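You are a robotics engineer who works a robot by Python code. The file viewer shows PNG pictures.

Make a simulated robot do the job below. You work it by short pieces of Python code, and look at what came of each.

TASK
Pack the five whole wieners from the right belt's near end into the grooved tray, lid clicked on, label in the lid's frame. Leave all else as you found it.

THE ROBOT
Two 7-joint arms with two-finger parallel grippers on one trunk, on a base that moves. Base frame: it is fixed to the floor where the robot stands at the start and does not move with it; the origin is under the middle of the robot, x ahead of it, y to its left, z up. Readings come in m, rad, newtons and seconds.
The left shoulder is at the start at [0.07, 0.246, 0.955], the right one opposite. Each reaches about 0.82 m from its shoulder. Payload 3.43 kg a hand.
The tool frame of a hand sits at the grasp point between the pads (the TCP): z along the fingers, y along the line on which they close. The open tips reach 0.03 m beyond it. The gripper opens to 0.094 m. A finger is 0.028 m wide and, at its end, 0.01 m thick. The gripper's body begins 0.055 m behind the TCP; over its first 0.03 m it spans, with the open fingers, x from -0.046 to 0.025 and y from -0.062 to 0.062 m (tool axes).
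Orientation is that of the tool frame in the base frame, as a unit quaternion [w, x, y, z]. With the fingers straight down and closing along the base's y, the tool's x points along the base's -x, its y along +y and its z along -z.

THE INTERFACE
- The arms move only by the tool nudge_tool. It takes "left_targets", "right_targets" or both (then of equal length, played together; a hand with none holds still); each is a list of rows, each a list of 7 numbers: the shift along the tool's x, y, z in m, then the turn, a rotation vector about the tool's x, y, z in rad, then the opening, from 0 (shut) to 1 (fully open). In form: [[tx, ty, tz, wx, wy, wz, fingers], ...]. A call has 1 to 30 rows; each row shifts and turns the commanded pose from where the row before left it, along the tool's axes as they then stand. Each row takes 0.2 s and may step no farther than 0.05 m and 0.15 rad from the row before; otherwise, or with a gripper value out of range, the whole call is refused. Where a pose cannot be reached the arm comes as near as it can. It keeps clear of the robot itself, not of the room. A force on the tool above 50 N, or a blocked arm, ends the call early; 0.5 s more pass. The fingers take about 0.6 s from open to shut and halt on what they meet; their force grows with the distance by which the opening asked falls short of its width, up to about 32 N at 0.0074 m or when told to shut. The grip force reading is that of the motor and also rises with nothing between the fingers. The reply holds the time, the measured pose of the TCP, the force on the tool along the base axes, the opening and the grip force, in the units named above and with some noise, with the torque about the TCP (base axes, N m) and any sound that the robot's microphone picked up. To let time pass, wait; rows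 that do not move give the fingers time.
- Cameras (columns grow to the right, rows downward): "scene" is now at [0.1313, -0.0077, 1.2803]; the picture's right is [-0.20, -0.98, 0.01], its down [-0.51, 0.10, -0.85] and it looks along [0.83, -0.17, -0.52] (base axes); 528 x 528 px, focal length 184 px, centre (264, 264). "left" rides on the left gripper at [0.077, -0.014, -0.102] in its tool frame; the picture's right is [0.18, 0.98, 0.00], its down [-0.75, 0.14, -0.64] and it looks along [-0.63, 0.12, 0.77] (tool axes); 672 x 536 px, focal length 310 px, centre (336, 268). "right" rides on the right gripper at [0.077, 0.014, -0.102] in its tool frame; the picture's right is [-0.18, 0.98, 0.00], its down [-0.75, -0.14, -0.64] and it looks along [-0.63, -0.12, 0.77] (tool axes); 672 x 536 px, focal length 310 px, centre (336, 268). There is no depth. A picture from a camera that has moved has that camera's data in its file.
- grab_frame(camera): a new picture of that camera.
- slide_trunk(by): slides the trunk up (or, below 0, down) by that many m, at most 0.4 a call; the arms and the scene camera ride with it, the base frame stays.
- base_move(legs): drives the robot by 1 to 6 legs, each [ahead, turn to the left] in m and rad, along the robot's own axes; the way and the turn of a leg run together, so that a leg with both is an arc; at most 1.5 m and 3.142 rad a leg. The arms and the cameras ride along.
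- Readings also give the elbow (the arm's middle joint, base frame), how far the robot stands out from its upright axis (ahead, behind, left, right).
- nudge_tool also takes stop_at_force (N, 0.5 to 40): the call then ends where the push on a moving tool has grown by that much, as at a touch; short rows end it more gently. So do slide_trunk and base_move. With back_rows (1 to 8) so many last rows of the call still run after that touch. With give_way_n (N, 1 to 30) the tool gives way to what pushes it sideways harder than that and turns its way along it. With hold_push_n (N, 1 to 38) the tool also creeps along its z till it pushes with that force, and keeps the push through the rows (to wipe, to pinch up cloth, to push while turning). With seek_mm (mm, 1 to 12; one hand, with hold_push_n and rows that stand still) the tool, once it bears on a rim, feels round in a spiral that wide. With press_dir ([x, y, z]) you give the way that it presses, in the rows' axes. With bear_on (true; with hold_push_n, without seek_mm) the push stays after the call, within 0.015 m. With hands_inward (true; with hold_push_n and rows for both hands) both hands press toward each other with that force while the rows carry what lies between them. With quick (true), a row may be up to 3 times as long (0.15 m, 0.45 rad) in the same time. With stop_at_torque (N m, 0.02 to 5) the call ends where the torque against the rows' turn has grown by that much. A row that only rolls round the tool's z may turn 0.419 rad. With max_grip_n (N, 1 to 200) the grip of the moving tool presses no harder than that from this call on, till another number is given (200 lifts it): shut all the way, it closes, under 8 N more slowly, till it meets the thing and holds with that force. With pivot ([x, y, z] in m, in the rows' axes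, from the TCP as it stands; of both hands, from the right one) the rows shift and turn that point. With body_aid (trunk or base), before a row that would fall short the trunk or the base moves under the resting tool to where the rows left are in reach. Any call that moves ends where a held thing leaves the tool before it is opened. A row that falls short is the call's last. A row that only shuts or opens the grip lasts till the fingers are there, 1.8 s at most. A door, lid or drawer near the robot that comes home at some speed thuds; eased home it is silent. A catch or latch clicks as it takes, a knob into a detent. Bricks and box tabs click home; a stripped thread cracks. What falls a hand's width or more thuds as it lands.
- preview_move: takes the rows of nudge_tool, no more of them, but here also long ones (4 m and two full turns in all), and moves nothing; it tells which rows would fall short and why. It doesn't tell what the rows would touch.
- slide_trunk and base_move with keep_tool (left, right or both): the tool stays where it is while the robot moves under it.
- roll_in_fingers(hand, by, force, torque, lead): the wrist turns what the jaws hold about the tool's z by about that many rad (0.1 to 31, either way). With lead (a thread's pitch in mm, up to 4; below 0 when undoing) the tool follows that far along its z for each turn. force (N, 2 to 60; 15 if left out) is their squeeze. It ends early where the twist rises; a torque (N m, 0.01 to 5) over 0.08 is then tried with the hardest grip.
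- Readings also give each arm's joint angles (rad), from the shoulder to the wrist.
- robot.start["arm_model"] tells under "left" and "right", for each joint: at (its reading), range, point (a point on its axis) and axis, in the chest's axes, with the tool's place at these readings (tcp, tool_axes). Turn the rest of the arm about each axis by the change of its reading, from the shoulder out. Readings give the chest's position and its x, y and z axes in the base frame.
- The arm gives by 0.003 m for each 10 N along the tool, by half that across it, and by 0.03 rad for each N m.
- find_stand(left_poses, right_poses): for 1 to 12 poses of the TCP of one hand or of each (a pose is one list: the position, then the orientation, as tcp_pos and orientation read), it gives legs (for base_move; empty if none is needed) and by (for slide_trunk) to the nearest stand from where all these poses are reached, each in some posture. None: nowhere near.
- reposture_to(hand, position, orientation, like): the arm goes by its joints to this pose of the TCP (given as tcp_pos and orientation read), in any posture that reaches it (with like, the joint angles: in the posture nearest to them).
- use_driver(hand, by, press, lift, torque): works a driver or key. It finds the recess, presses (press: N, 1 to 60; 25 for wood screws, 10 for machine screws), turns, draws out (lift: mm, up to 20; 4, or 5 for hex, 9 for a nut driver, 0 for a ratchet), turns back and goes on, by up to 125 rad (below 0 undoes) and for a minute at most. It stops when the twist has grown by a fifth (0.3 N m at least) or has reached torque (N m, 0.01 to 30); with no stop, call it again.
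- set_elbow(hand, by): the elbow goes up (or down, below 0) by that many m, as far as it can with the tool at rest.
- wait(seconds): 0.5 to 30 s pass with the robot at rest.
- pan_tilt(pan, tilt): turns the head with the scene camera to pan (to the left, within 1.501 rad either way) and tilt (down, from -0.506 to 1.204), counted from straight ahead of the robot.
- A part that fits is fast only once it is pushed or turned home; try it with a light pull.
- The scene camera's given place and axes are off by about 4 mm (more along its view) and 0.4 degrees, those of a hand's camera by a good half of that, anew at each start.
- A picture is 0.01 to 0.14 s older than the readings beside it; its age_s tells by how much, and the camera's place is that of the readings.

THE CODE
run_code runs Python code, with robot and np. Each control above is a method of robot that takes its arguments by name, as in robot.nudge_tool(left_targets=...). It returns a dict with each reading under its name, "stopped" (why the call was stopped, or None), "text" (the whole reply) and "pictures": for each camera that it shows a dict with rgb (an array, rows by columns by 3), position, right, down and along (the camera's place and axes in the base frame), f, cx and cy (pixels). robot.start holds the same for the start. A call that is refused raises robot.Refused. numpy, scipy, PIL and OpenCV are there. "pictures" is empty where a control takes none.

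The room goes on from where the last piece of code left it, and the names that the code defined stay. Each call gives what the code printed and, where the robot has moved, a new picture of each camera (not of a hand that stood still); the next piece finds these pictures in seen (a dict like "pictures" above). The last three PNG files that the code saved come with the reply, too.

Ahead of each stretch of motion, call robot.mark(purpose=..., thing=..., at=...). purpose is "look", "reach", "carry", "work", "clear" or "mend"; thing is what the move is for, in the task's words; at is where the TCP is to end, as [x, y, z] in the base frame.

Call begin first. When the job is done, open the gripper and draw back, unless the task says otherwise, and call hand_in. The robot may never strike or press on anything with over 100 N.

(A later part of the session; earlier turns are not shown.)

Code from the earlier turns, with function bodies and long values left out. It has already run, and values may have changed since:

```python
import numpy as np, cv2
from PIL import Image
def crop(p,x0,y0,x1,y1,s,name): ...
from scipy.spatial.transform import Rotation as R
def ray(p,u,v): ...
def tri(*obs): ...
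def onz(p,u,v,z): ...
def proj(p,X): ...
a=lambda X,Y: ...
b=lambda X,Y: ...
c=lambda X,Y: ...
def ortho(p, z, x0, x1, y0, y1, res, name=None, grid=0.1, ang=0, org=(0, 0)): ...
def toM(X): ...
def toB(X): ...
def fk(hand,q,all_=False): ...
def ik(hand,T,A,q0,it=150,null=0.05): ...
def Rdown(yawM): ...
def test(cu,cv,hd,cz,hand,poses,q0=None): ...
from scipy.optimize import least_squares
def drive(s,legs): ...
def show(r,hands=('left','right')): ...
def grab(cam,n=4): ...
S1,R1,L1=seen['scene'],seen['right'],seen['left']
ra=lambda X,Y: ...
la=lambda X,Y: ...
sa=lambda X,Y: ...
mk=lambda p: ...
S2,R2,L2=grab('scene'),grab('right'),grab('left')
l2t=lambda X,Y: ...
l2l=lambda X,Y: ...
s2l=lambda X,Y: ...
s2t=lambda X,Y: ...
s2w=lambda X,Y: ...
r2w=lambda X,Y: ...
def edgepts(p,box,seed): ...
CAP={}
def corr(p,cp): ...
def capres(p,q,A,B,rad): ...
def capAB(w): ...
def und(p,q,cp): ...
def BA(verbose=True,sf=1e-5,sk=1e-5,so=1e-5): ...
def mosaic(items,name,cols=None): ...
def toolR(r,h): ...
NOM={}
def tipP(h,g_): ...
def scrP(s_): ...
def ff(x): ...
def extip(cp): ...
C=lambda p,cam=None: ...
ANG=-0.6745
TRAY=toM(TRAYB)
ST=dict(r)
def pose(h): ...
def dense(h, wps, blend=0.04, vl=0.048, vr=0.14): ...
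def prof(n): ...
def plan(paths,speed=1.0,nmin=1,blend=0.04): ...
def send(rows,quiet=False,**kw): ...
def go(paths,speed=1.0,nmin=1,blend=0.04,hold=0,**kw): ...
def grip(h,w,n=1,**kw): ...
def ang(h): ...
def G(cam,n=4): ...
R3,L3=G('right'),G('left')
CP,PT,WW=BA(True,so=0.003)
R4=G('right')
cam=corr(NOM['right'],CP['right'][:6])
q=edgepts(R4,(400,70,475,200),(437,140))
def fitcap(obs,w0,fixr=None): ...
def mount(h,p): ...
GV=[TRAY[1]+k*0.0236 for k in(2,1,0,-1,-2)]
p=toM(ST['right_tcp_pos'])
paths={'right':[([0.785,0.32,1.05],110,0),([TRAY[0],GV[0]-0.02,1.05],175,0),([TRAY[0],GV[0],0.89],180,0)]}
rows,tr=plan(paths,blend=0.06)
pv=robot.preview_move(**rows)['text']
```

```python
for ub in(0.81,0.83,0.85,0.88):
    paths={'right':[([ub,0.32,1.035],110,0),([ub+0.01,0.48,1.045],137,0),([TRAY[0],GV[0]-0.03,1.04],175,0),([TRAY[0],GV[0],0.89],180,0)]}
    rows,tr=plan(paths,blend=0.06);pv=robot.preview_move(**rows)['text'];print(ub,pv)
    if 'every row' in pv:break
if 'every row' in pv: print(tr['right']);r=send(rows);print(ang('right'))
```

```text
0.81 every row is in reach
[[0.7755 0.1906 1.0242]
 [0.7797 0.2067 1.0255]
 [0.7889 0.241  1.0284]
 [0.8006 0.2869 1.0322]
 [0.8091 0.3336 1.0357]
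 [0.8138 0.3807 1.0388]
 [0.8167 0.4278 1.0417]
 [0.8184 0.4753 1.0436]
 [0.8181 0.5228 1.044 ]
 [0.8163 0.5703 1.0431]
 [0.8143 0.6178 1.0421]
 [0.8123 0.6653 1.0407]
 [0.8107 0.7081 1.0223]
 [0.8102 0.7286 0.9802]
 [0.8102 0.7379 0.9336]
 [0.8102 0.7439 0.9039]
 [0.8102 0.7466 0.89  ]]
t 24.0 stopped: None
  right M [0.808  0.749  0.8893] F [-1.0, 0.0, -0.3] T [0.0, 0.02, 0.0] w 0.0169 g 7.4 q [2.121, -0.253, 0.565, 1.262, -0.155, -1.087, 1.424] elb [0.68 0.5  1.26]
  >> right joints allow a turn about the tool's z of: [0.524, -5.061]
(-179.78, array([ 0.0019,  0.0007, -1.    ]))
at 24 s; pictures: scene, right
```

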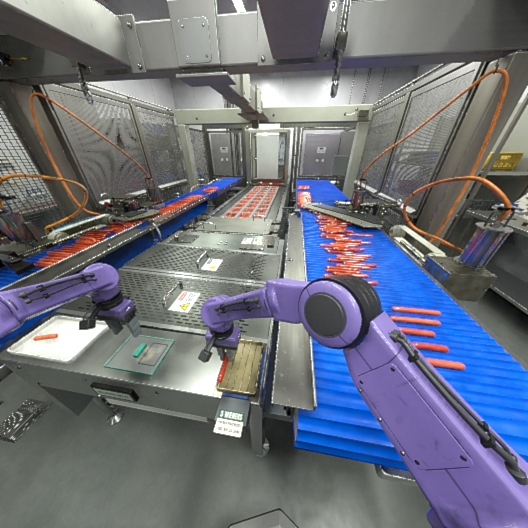

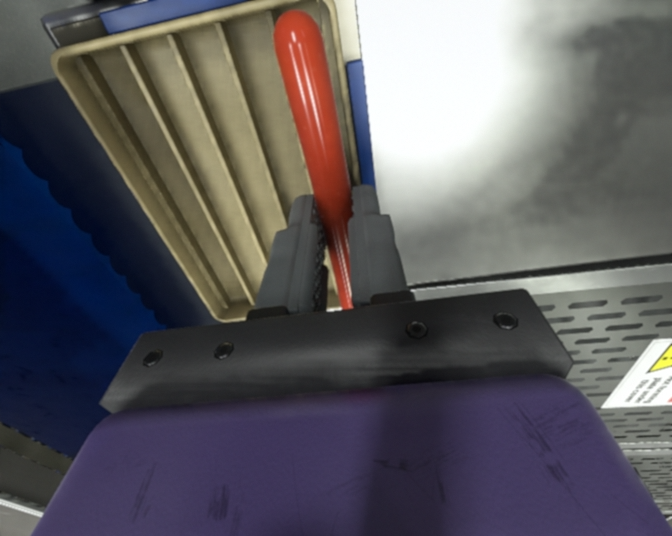

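```python
R5=G('right');mount('right',R5)
print(toM(C(R5)['position']),toM(C(L2)['position']),toM(C(R1)['position']))
ortho(C(R5),0.8345,0.70,0.92,0.60,0.80,0.0002,'a.png',ang=ANG,grid=0.02)
ortho(C(L2),0.8345,0.70,0.92,0.60,0.80,0.0002,'b.png',ang=ANG,grid=0.02)
crop(R5,40,0,400,200,3,'c.png')
def inhand(p):
    im=p['rgb'][:185,230:400].astype(np.float32);s=4
    d=cv2.resize((im[...,0]-im[...,1])/(im[...,0]+im[...,1]+20),None,fx=s,fy=s,interpolation=cv2.INTER_CUBIC)
    cs,_=cv2.findContours((d>0.2).astype(np.uint8),cv2.RETR_EXTERNAL,cv2.CHAIN_APPROX_NONE)
    cc=[c_ for c_ in cs if cv2.pointPolygonTest(c_,((320-230)*s,140*s),False)>=0][0][:,0].astype(float)
    cc=cc[(cc[:,1]<183*s)&(cc[:,1]>s)];q=((cc+0.5)/s+[230,0])[::5]
    cam=corr(NOM['right'],CP['right'][:6])
    f=lambda x:capres(cam,q,np.array([x[0],x[1],x[2]]),np.array([0,x[3],x[4]]),0.009)
    s_=least_squares(f,[0.07,0,0.028,0,0.028],x_scale=0.001,loss='soft_l1');return s_.x,s_.fun.std()
print(inhand(R5),inhand(R4))
```

```text
right [ 0.0766  0.0125 -0.1008] [-0.1837  0.983   0.0003] [-0.7552 -0.141  -0.6402] [-0.6293 -0.1178  0.7682]
[0.7304 0.7612 0.9932] [0.7046 0.6404 1.2326] [0.687  0.5152 1.2879]
(array([ 0.0712, -0.0026,  0.0371, -0.0015,  0.0421]), np.float64(0.30954294394630466)) (array([ 0.0706, -0.0008,  0.0229, -0.0009,  0.0472]), np.float64(4.415958950531046))
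at 24 s; pictures: a.png, b.png, c.png
```

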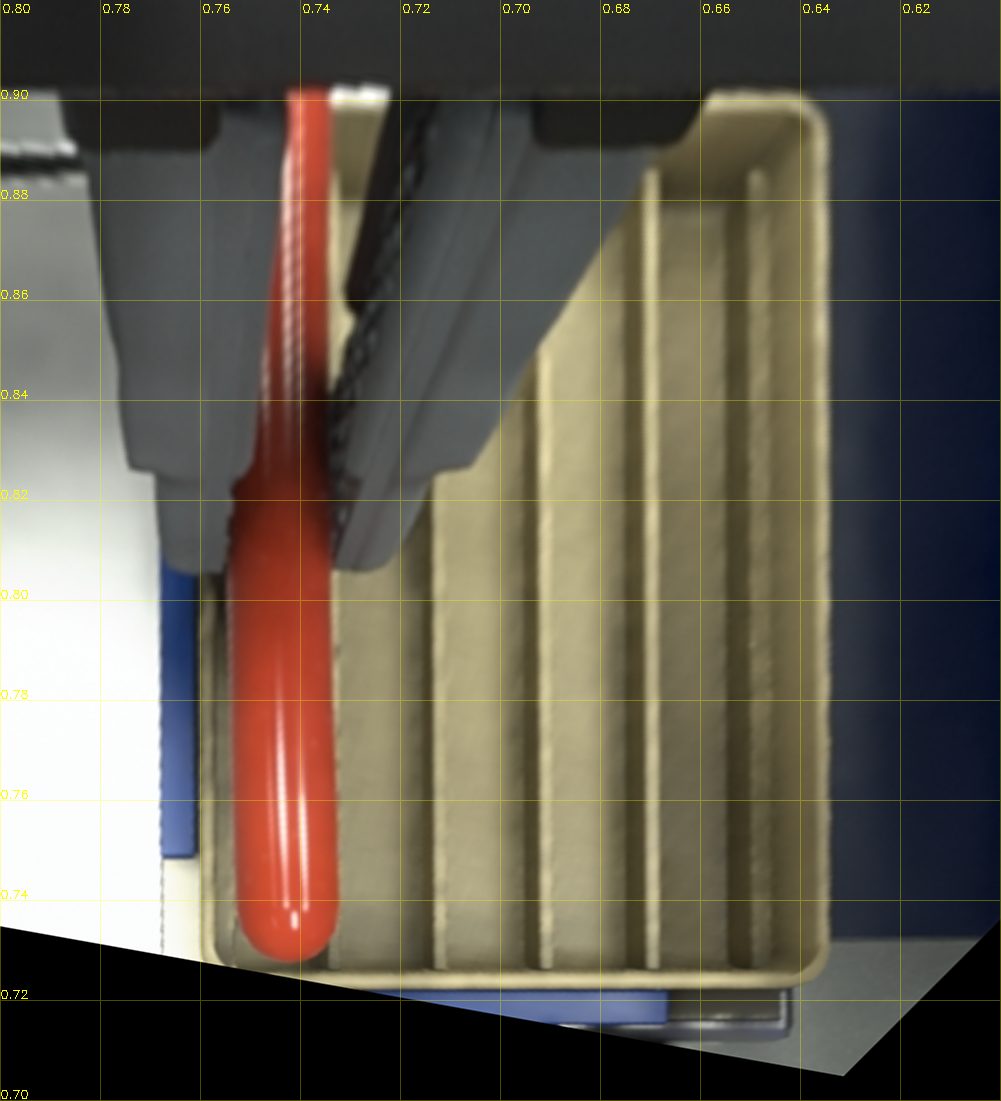

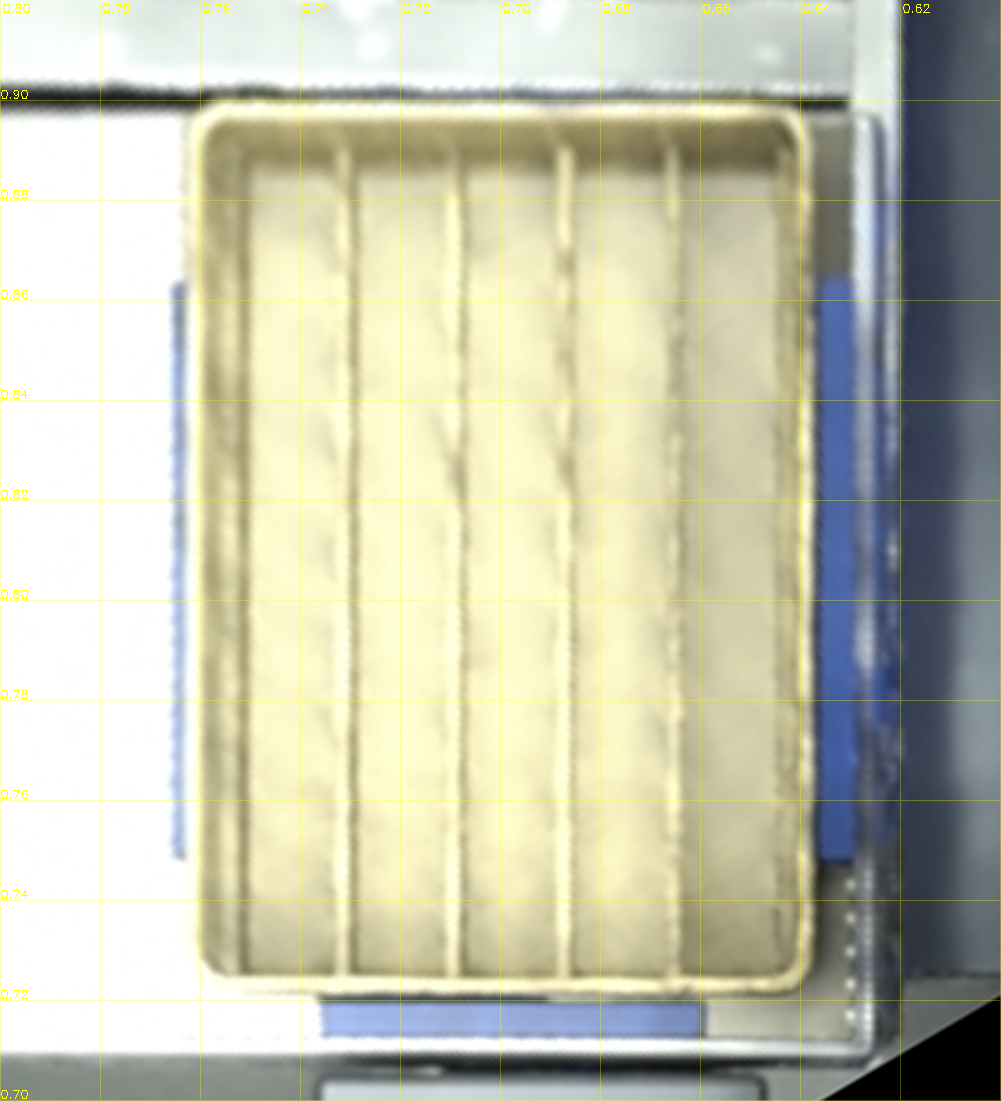

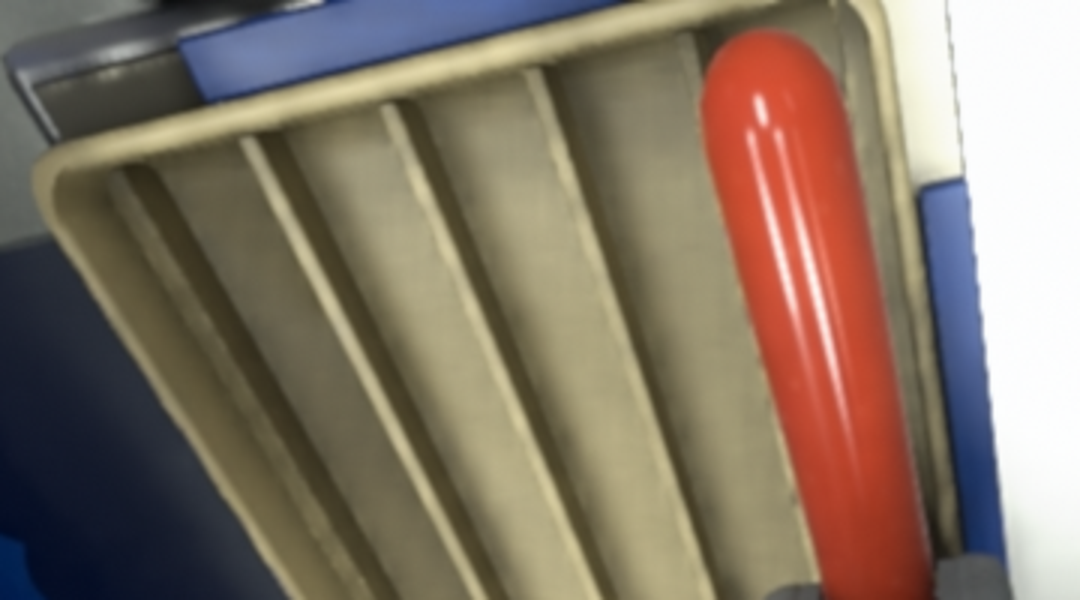

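```python
def sync(h,p):
    N=NOM[h];Bn=np.c_[N['right'],N['down'],N['along']];B=np.c_[p['right'],p['down'],p['along']]
    U,_,V=np.linalg.svd(B@Bn.T);A=U@V;t=p['position']-A@N['position']
    q=R.from_matrix(A).as_quat();ST[h+'_tcp_pos']=t;ST[h+'_orientation']=[q[3],q[0],q[1],q[2]];return toM(t)
print(sync('right',R5))
TRAY=np.array([0.8105,0.6981,0.837]);GV=[TRAY[1]+k*0.0225 for k in(2,1,0,-1,-2)]
r=go({'right':[([TRAY[0]+0.001,GV[0]+0.0006,0.8675],180,0)]},speed=0.3,stop_at_force=3)
R6=G('right',2);print(sync('right',R6),ang('right'))
ortho(C(R6),0.837,0.70,0.92,0.60,0.80,0.0002,'a.png',ang=ANG,grid=0.02)
```

```text
[0.8082 0.7473 0.8883]
t 25.4 stopped: None
  right M [0.8128 0.7444 0.869 ] F [0.1, -0.1, 1.9] T [0.02, -0.03, 0.02] w 0.0169 g 7.1 q [2.079, -0.257, 0.539, 1.246, -0.169, -1.052, 1.408] elb [0.68 0.5  1.24]
  >> right joints allow a turn about the tool's z of: [0.698, -5.061]
[0.8142 0.7438 0.8698] (179.84, array([ 0.0006,  0.0015, -1.    ]))
at 25 s; pictures: scene, right, a.png
```

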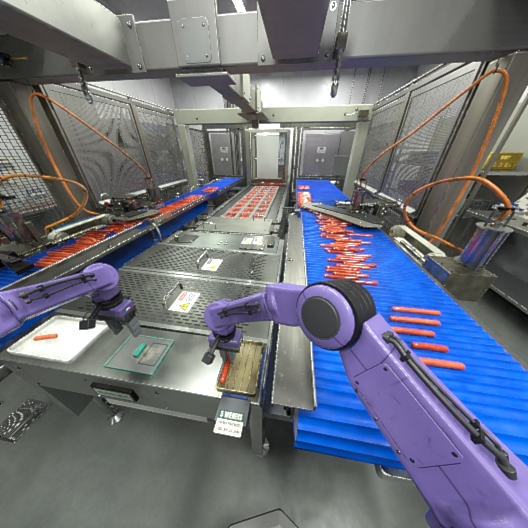

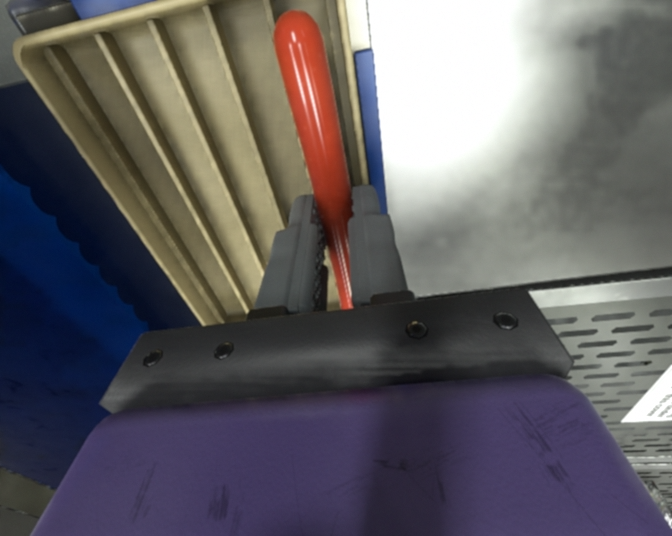

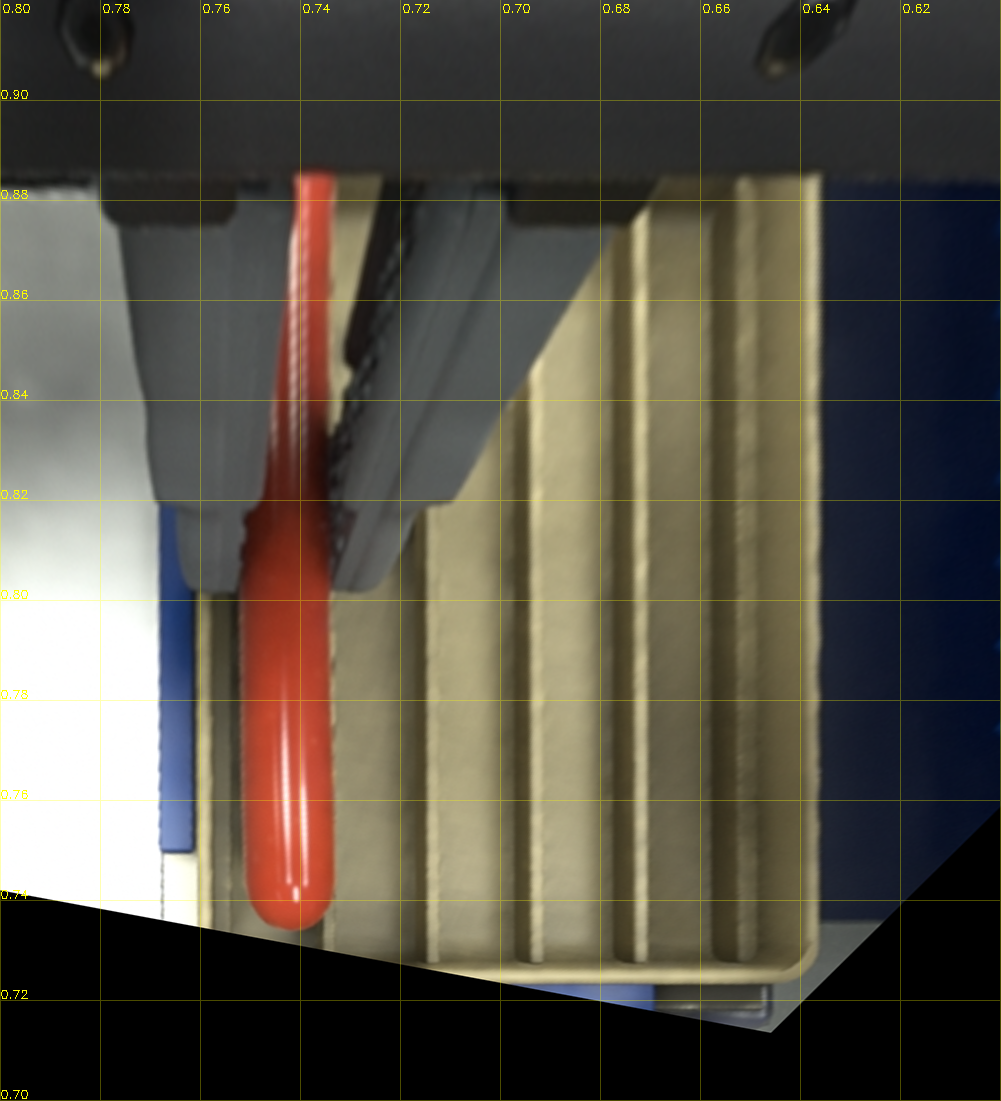

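```python
robot.mark(purpose='clear',thing='first whole wiener',at=list(map(float,ST['right_tcp_pos'])))
r=grip('right',0.03)
Ra=G('right',1);crop(Ra,0,0,500,330,2,'a.png')
def safe_go(paths,**kw):
    rows,tr=plan(paths,**kw);pv=robot.preview_move(**rows)['text']
    if 'every row' not in pv: raise RuntimeError(pv)
    return send(rows)
def fetch(n,name):
    w=WW[n];p=toM(ST['right_tcp_pos'])
    robot.mark(purpose='reach',thing=name,at=toB([w[0],w[1],0.982]).tolist())
    um=max(0.825,(w[0]+p[0])/2)
    return safe_go({'right':[([p[0],max(p[1]-0.03,0.66),1.04],175,0.032),([um,0.47,1.045],137,None),([max(w[0]-0.01,0.815),w[1]+0.05,1.035],93,None),([w[0],w[1],1.008],90,0.032)]},blend=0.05)
r=fetch('w2','second whole wiener')
def look_w(n):
    p=G('right',2);t=sync('right',p);w=WW[n]
    im=ortho(C(p),0.9535,w[0]-0.04,w[0]+0.04,w[1]-0.1,w[1]+0.1,0.0002,None,ang=ANG,grid=0).astype(np.float32)
    m=((im[...,0]-im[...,2]>-15)&(im[...,0]-im[...,1]>20));m[:110]=0;m[290:]=0
    cols=np.where(m.sum(0)>5)[0];vl=w[1]+0.1-cols[0]*0.0002;vr=w[1]+0.1-cols[-1]*0.0002
    us=[(round(w[1]+0.1-j*0.0002,3),round(float(w[0]+0.04-np.where(m[:,j])[0].mean()*0.0002),4),round(m[:,j].sum()*0.0002,4)) for j in range(cols[0]+60,cols[-1]-40,110) if m[:,j].any()]
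    print('tcp',t,ang('right'),'ends',vl,vr,'mid',vl-0.079,'prior',w[:2]);print(np.array(us).T)
    Image.fromarray(im.astype(np.uint8)).save('b.png')
look_w('w2')
```

```text
t 25.9 stopped: None
  right M [0.8133 0.7429 0.8703] F [-1.9, -1.6, 3.5] T [0.05, 0.03, 0.02] w 0.0295 g 0.1 q [2.079, -0.257, 0.538, 1.246, -0.169, -1.052, 1.408] elb [0.68 0.5  1.24]
  >> right joints allow a turn about the tool's z of: [0.698, -5.061]
t 30.4 stopped: None
  right M [0.8245 0.1613 1.0077] F [-1.0, -0.8, 0.1] T [-0.01, -0.07, -0.02] w 0.03 g 0.1 q [2.726, 0.065, -0.866, 1.974, 0.632, -1.026, 1.119] elb [0.61 0.34 1.39]
  >> right joints allow a turn about the tool's z of: [2.094, -4.363]
tcp [0.8244 0.1604 1.0078] (90.02, array([-0.0008, -0.0005, -1.    ])) ends 0.23941744691226488 0.07561744691226488 mid 0.1604174469122649 prior [0.8244 0.1602]
[[0.227  0.205  0.183  0.161  0.139  0.117  0.095 ]
 [0.8235 0.8238 0.824  0.8246 0.8239 0.8238 0.8231]
 [0.0178 0.019  0.019  0.0178 0.0184 0.0186 0.0184]]
at 30 s; pictures: scene, right, a.png, b.png
```

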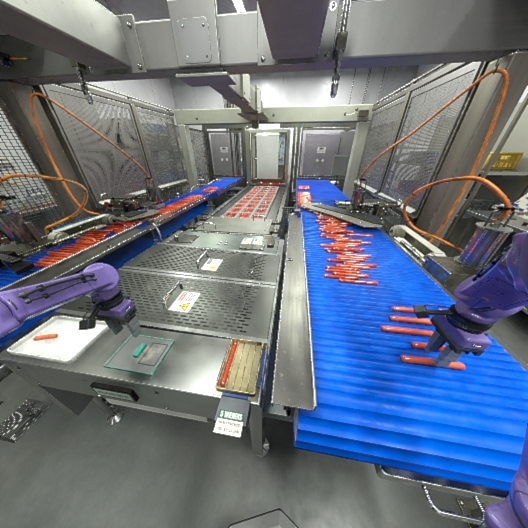

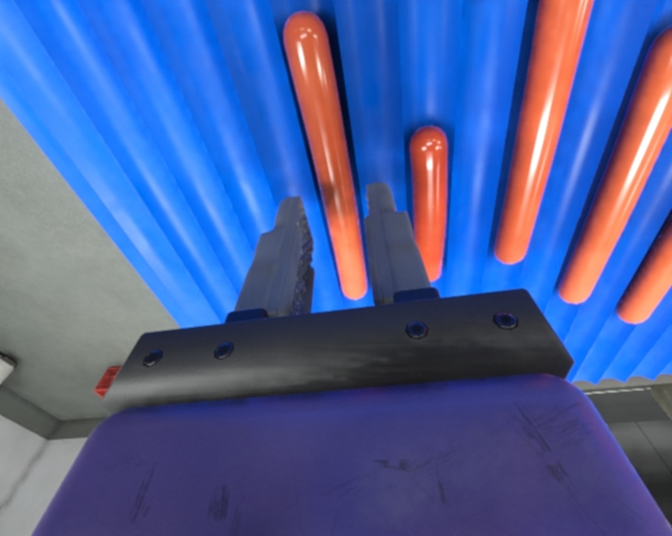

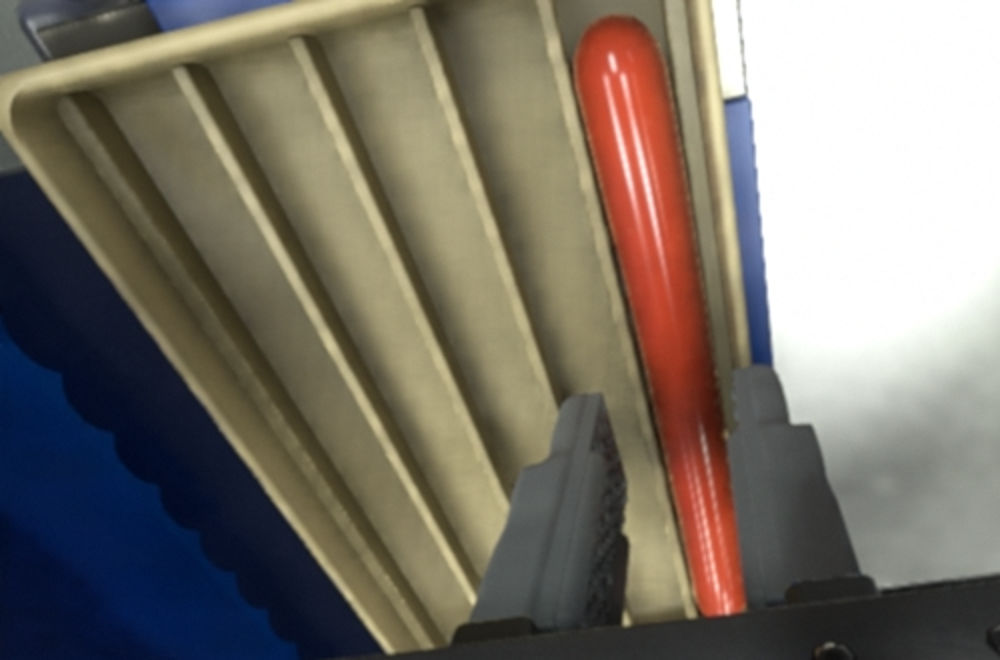

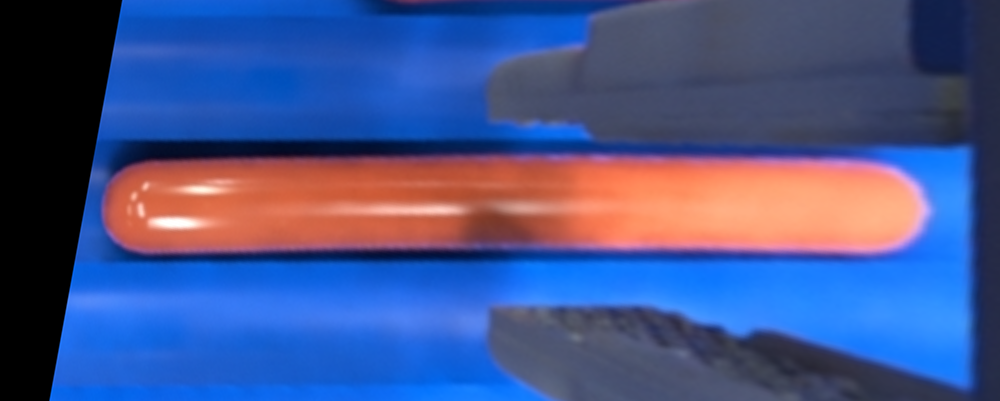

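```python
def pick_carry(n,name,k,uv=None):
    w=WW[n][:2] if uv is None else uv
    go({'right':[([w[0],w[1],0.9805],90,0.030)]},speed=0.4)
    r=grip('right',0,max_grip_n=8)
    assert 0.0155<r['right_gripper_width']<0.02
    robot.mark(purpose='carry',thing=name,at=toB([TRAY[0],GV[k],0.867]).tolist())
    um=max(0.825,(w[0]+TRAY[0])/2)
    r=safe_go({'right':[([w[0],w[1]+0.005,1.03],90,0),([um,0.46,1.045],137,0),([TRAY[0],max(GV[k]-0.03,0.675),1.04],176,0),([TRAY[0],max(GV[k],0.672),0.95],180,0),([TRAY[0]+0.001,GV[k]+0.0008,0.886],180,0)]},blend=0.04)
    p=G('right',2);print(sync('right',p),ang('right'))
    ortho(C(p),0.837,0.70,0.92,0.60,0.80,0.0002,'a.png',ang=ANG,grid=0.02)
    return p
R7=pick_carry('w2','second whole wiener',1)
```

```text
t 31.7 stopped: None
  right M [0.8239 0.1606 0.9817] F [0.0, -0.6, 5.5] T [0.08, 0.09, 0.01] w 0.03 g 0.1 q [2.684, 0.106, -0.845, 1.983, 0.627, -0.942, 1.079] elb [0.63 0.33 1.38]
  >> right joints allow a turn about the tool's z of: [2.269, -4.538]
t 33.2 stopped: None
  right M [0.8243 0.1606 0.9812] F [-0.9, 1.1, 7.2] T [0.09, 0.0, -0.02] w 0.0175 g 6.4 q [2.686, 0.106, -0.846, 1.984, 0.627, -0.944, 1.079] elb [0.62 0.33 1.38]
  >> right joints allow a turn about the tool's z of: [2.269, -4.538]
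t 37.2 stopped: None
  right M [0.8126 0.722  0.8843] F [0.3, -0.1, -0.4] T [0.01, 0.0, 0.0] w 0.017 g 5.8 q [2.18, -0.244, 0.492, 1.361, -0.098, -0.997, 1.337] elb [0.67 0.49 1.27]
  >> right joints allow a turn about the tool's z of: [0.524, -5.061]
[0.8134 0.7223 0.8845] (179.83, array([ 0.0054,  0.0003, -1.    ]))
at 37 s; pictures: scene, right, a.png
```

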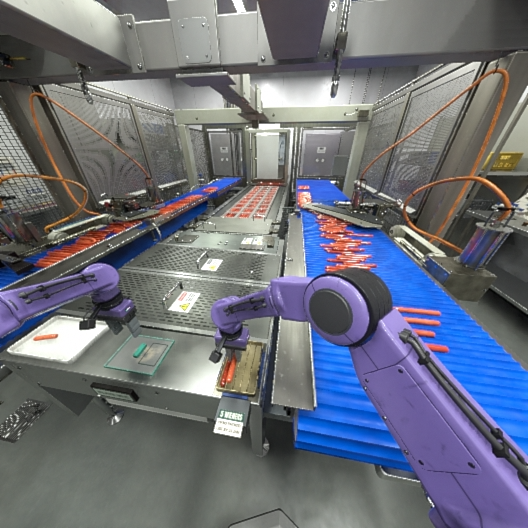

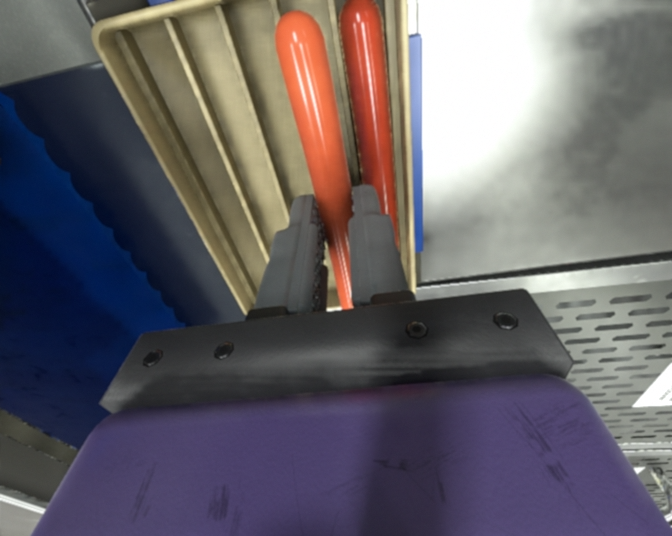

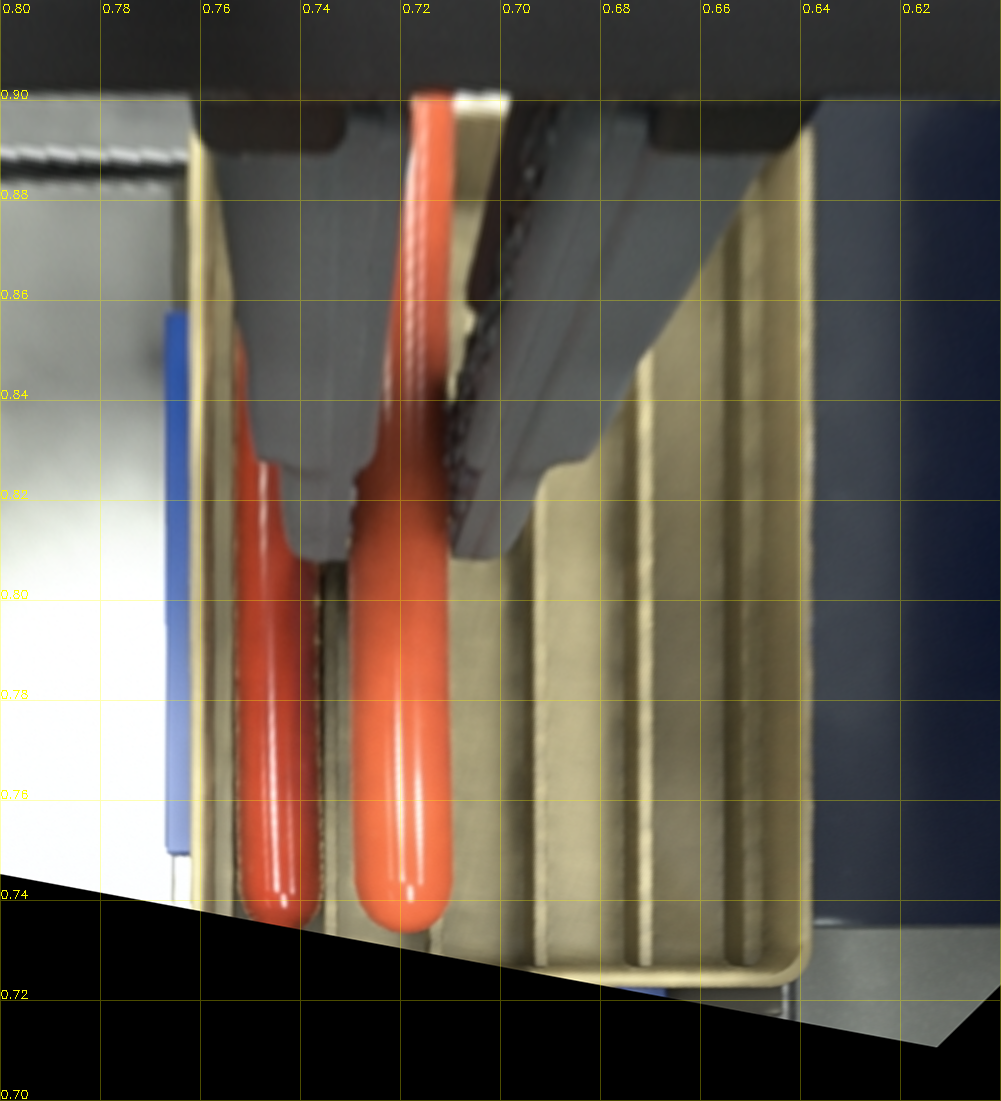

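```python
def place(name,du,dv,z):
    p=toM(ST['right_tcp_pos'])
    r=go({'right':[([p[0]+du,p[1]+dv,z],180,0)]},speed=0.3)
    robot.mark(purpose='clear',thing=name,at=list(map(float,ST['right_tcp_pos'])))
    r=grip('right',0.028)
    Ra=G('right',1);crop(Ra,100,0,600,330,2,'a.png')
place('second whole wiener',-0.0005,0.0007,0.8655)
r=fetch('w4','third whole wiener');look_w('w4')
```

```text
t 38.2 stopped: None
  right M [0.8118 0.7224 0.867 ] F [0.9, -1.0, 1.0] T [-0.02, -0.06, 0.01] w 0.017 g 5.8 q [2.119, -0.223, 0.517, 1.342, -0.176, -0.99, 1.367] elb [0.68 0.49 1.26]
  >> right joints allow a turn about the tool's z of: [0.698, -5.061]
t 38.9 stopped: None
  right M [0.8128 0.7204 0.867 ] F [-4.6, -4.8, 6.3] T [-0.04, -0.01, 0.02] w 0.0273 g 0.1 q [2.122, -0.222, 0.515, 1.347, -0.178, -0.988, 1.367] elb [0.68 0.49 1.26]
  >> right joints allow a turn about the tool's z of: [0.698, -5.061]
t 42.9 stopped: None
  right M [0.9234 0.1768 1.0037] F [0.5, -0.1, 0.6] T [0.0, 0.0, -0.02] w 0.0303 g 0.1 q [2.777, 0.539, -0.447, 1.587, -0.009, -1.176, 1.789] elb [0.63 0.22 1.35]
  >> right joints allow a turn about the tool's z of: [1.745, -5.236]
tcp [0.9234 0.176  1.0042] (89.99, array([-0.0035,  0.0039, -1.    ])) ends 0.25407699032841935 0.08947699032841935 mid 0.17507699032841934 prior [0.9251 0.1751]
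[[0.242  0.22   0.198  0.176  0.154  0.132  0.11  ]
 [0.9234 0.9239 0.9243 0.924  0.9243 0.9241 0.9237]
 [0.0188 0.019  0.019  0.0176 0.019  0.0186 0.0186]]
at 43 s; pictures: scene, right, a.png, b.png
```

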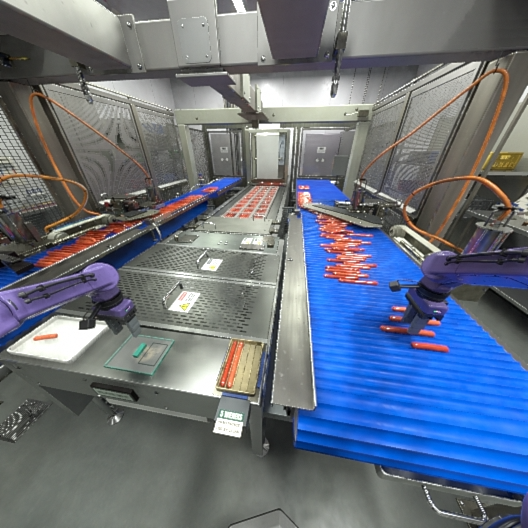

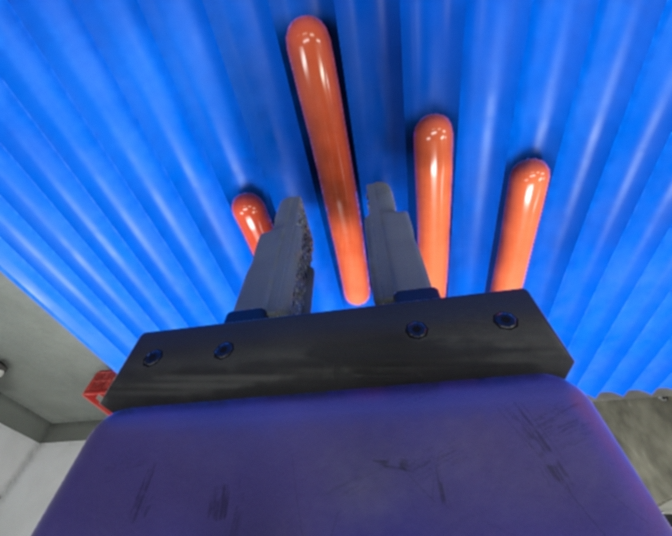

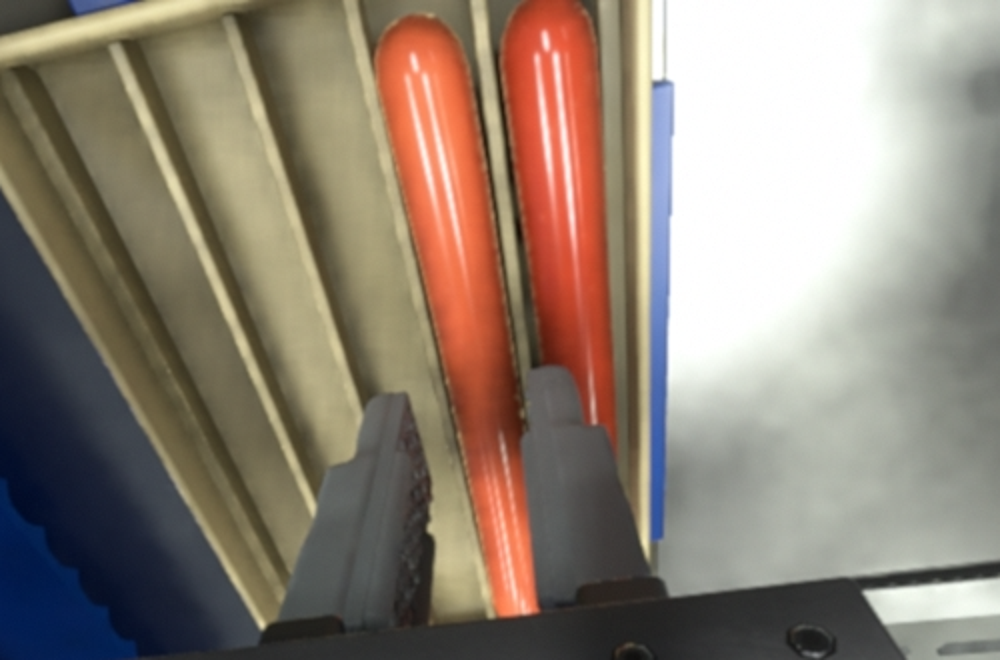

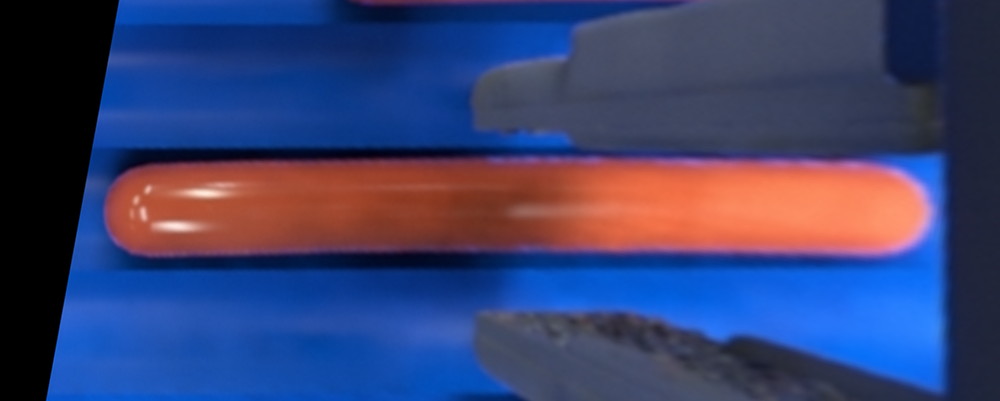

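```python
TRAY[1]=0.699;GV=[TRAY[1]+k*0.0225 for k in(2,1,0,-1,-2)]
R8=pick_carry('w4','third whole wiener',2,uv=(0.9243,0.1752))
```

```text
t 44.0 stopped: None
  right M [0.9256 0.1768 0.9827] F [-0.6, -1.6, 4.3] T [0.06, 0.03, 0.01] w 0.0302 g 0.1 q [2.728, 0.552, -0.442, 1.588, -0.031, -1.114, 1.768] elb [0.64 0.22 1.34]
  >> right joints allow a turn about the tool's z of: [1.745, -5.585]
t 45.5 stopped: None
  right M [0.9252 0.1771 0.9828] F [-0.5, -0.7, 5.1] T [0.02, -0.01, -0.01] w 0.0169 g 8.8 q [2.731, 0.552, -0.443, 1.592, -0.031, -1.11, 1.765] elb [0.64 0.22 1.34]
  >> right joints allow a turn about the tool's z of: [1.745, -5.585]
t 49.5 stopped: None
  right M [0.8112 0.6984 0.8845] F [0.3, 0.3, -0.7] T [-0.03, 0.01, 0.03] w 0.0168 g 8.2 q [2.204, -0.162, 0.518, 1.463, -0.19, -0.96, 1.358] elb [0.68 0.47 1.28]
  >> right joints allow a turn about the tool's z of: [0.873, -5.061]
[0.8126 0.699  0.8849] (179.74, array([ 0.0008,  0.0031, -1.    ]))
at 49 s; pictures: scene, right, a.png
```

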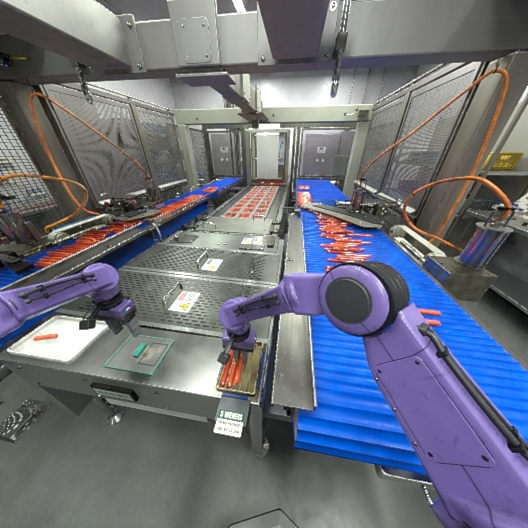

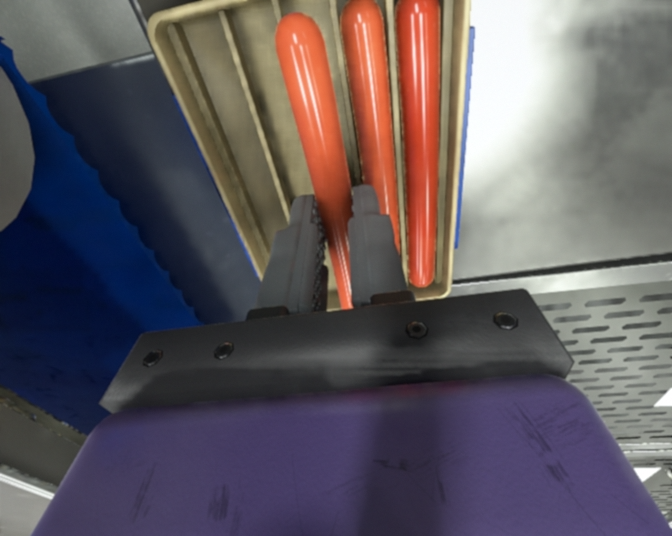

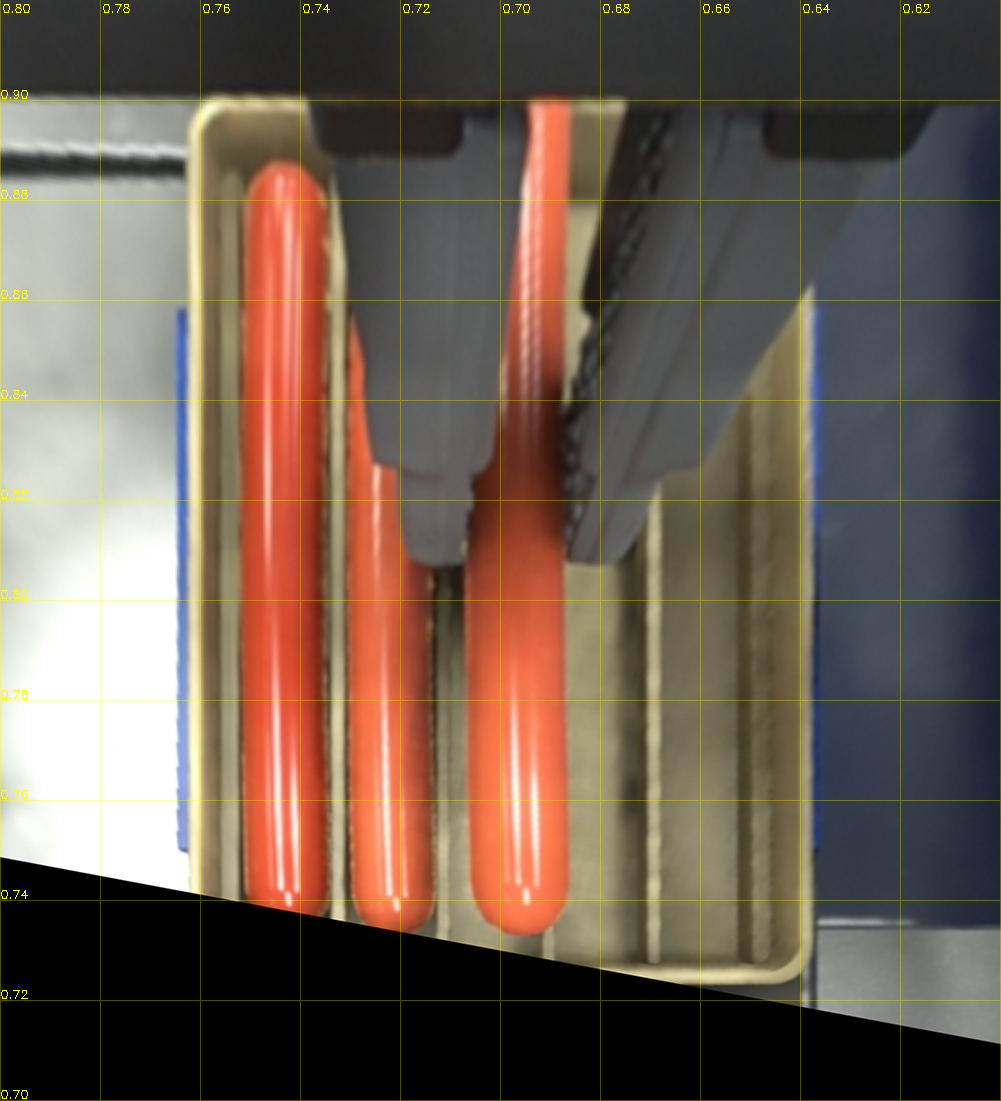

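```python
place('third whole wiener',-0.0005,0.0014,0.8685)
r=fetch('w5','fourth whole wiener');look_w('w5')
```

```text
t 50.5 stopped: None
  right M [0.8115 0.7014 0.8691] F [0.2, 0.1, -0.4] T [0.01, -0.01, 0.0] w 0.0168 g 6.8 q [2.166, -0.18, 0.503, 1.443, -0.202, -0.929, 1.349] elb [0.68 0.47 1.27]
  >> right joints allow a turn about the tool's z of: [0.873, -5.061]
t 51.0 stopped: None
  right M [0.8122 0.7004 0.8669] F [-0.8, 0.1, 0.0] T [0.0, -0.01, 0.04] w 0.0277 g 0.0 q [2.164, -0.183, 0.501, 1.438, -0.202, -0.937, 1.347] elb [0.68 0.48 1.27]
  >> right joints allow a turn about the tool's z of: [0.873, -5.061]
t 55.2 stopped: None
  right M [0.9759 0.1272 1.005 ] F [-0.3, 0.2, 0.2] T [-0.02, 0.03, 0.01] w 0.0308 g 0.1 q [2.58, 0.658, -0.368, 1.216, 0.065, -1.367, 1.749] elb [0.67 0.2  1.31]
  >> right joints allow a turn about the tool's z of: [1.571, -5.411]
tcp [0.9748 0.1264 1.0066] (89.93, array([-0.0082,  0.0018, -1.    ])) ends 0.20824876685648183 0.045248766856481826 mid 0.12924876685648184 prior [0.9749 0.1302]
[[0.196  0.174  0.152  0.13   0.108  0.086  0.064 ]
 [0.9737 0.9742 0.9746 0.9745 0.9746 0.9742 0.9738]
 [0.019  0.0192 0.0188 0.0182 0.0184 0.0184 0.0184]]
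at 55 s; pictures: scene, right, a.png, b.png
```

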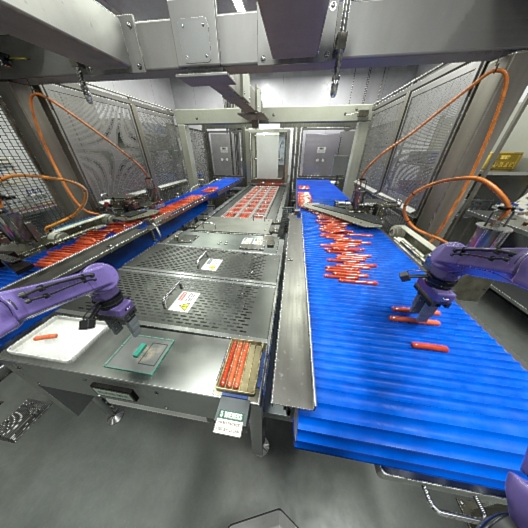

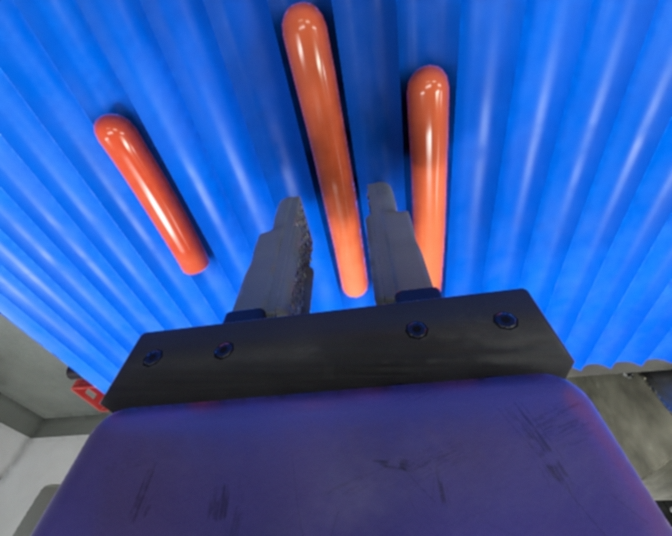

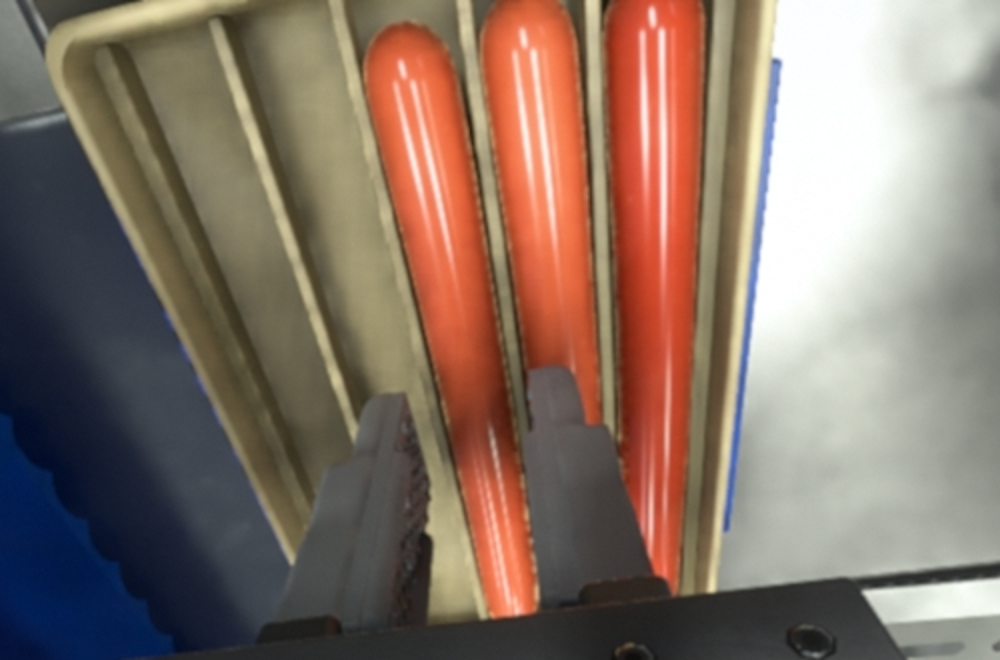

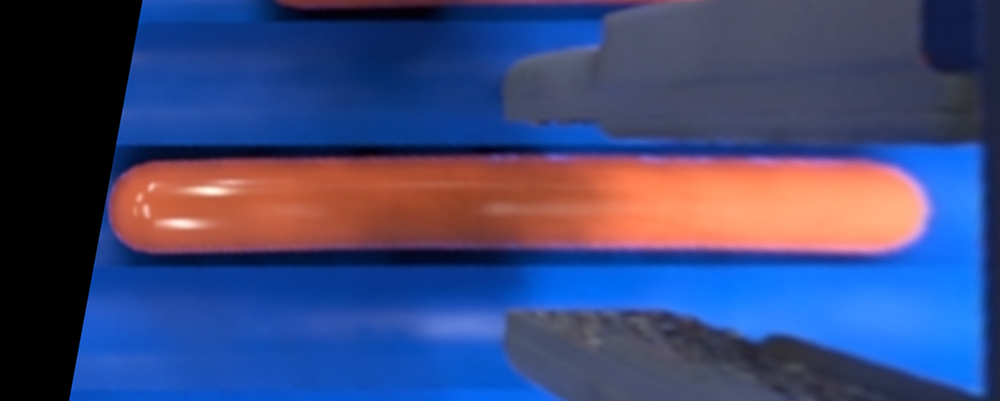

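```python
TRAY[1]=0.6997;GV=[TRAY[1]+k*0.0225 for k in(2,1,0,-1,-2)]
R9=pick_carry('w5','fourth whole wiener',3,uv=(0.9746,0.1293))
```

```text
t 56.3 stopped: None
  right M [0.9746 0.1323 0.9821] F [0.5, -0.4, 0.9] T [0.01, 0.03, 0.03] w 0.0308 g 0.0 q [2.548, 0.665, -0.367, 1.253, 0.04, -1.276, 1.723] elb [0.67 0.2  1.3 ]
  >> right joints allow a turn about the tool's z of: [1.571, -5.236]
t 57.9 stopped: None
  right M [0.9736 0.1326 0.9823] F [-0.6, 1.5, 4.0] T [0.1, 0.06, 0.0] w 0.0168 g 7.5 q [2.557, 0.675, -0.354, 1.26, 0.014, -1.274, 1.737] elb [0.67 0.2  1.3 ]
  >> right joints allow a turn about the tool's z of: [1.571, -5.236]
t 62.1 stopped: None
  right M [0.814  0.6802 0.8845] F [0.9, 0.0, -0.7] T [-0.02, 0.02, 0.03] w 0.0168 g 6.5 q [2.225, -0.117, 0.51, 1.522, -0.223, -0.934, 1.346] elb [0.68 0.46 1.29]
  >> right joints allow a turn about the tool's z of: [1.047, -5.061]
[0.8159 0.6807 0.8843] (179.73, array([-0.0001,  0.0011, -1.    ]))
at 62 s; pictures: scene, right, a.png
```

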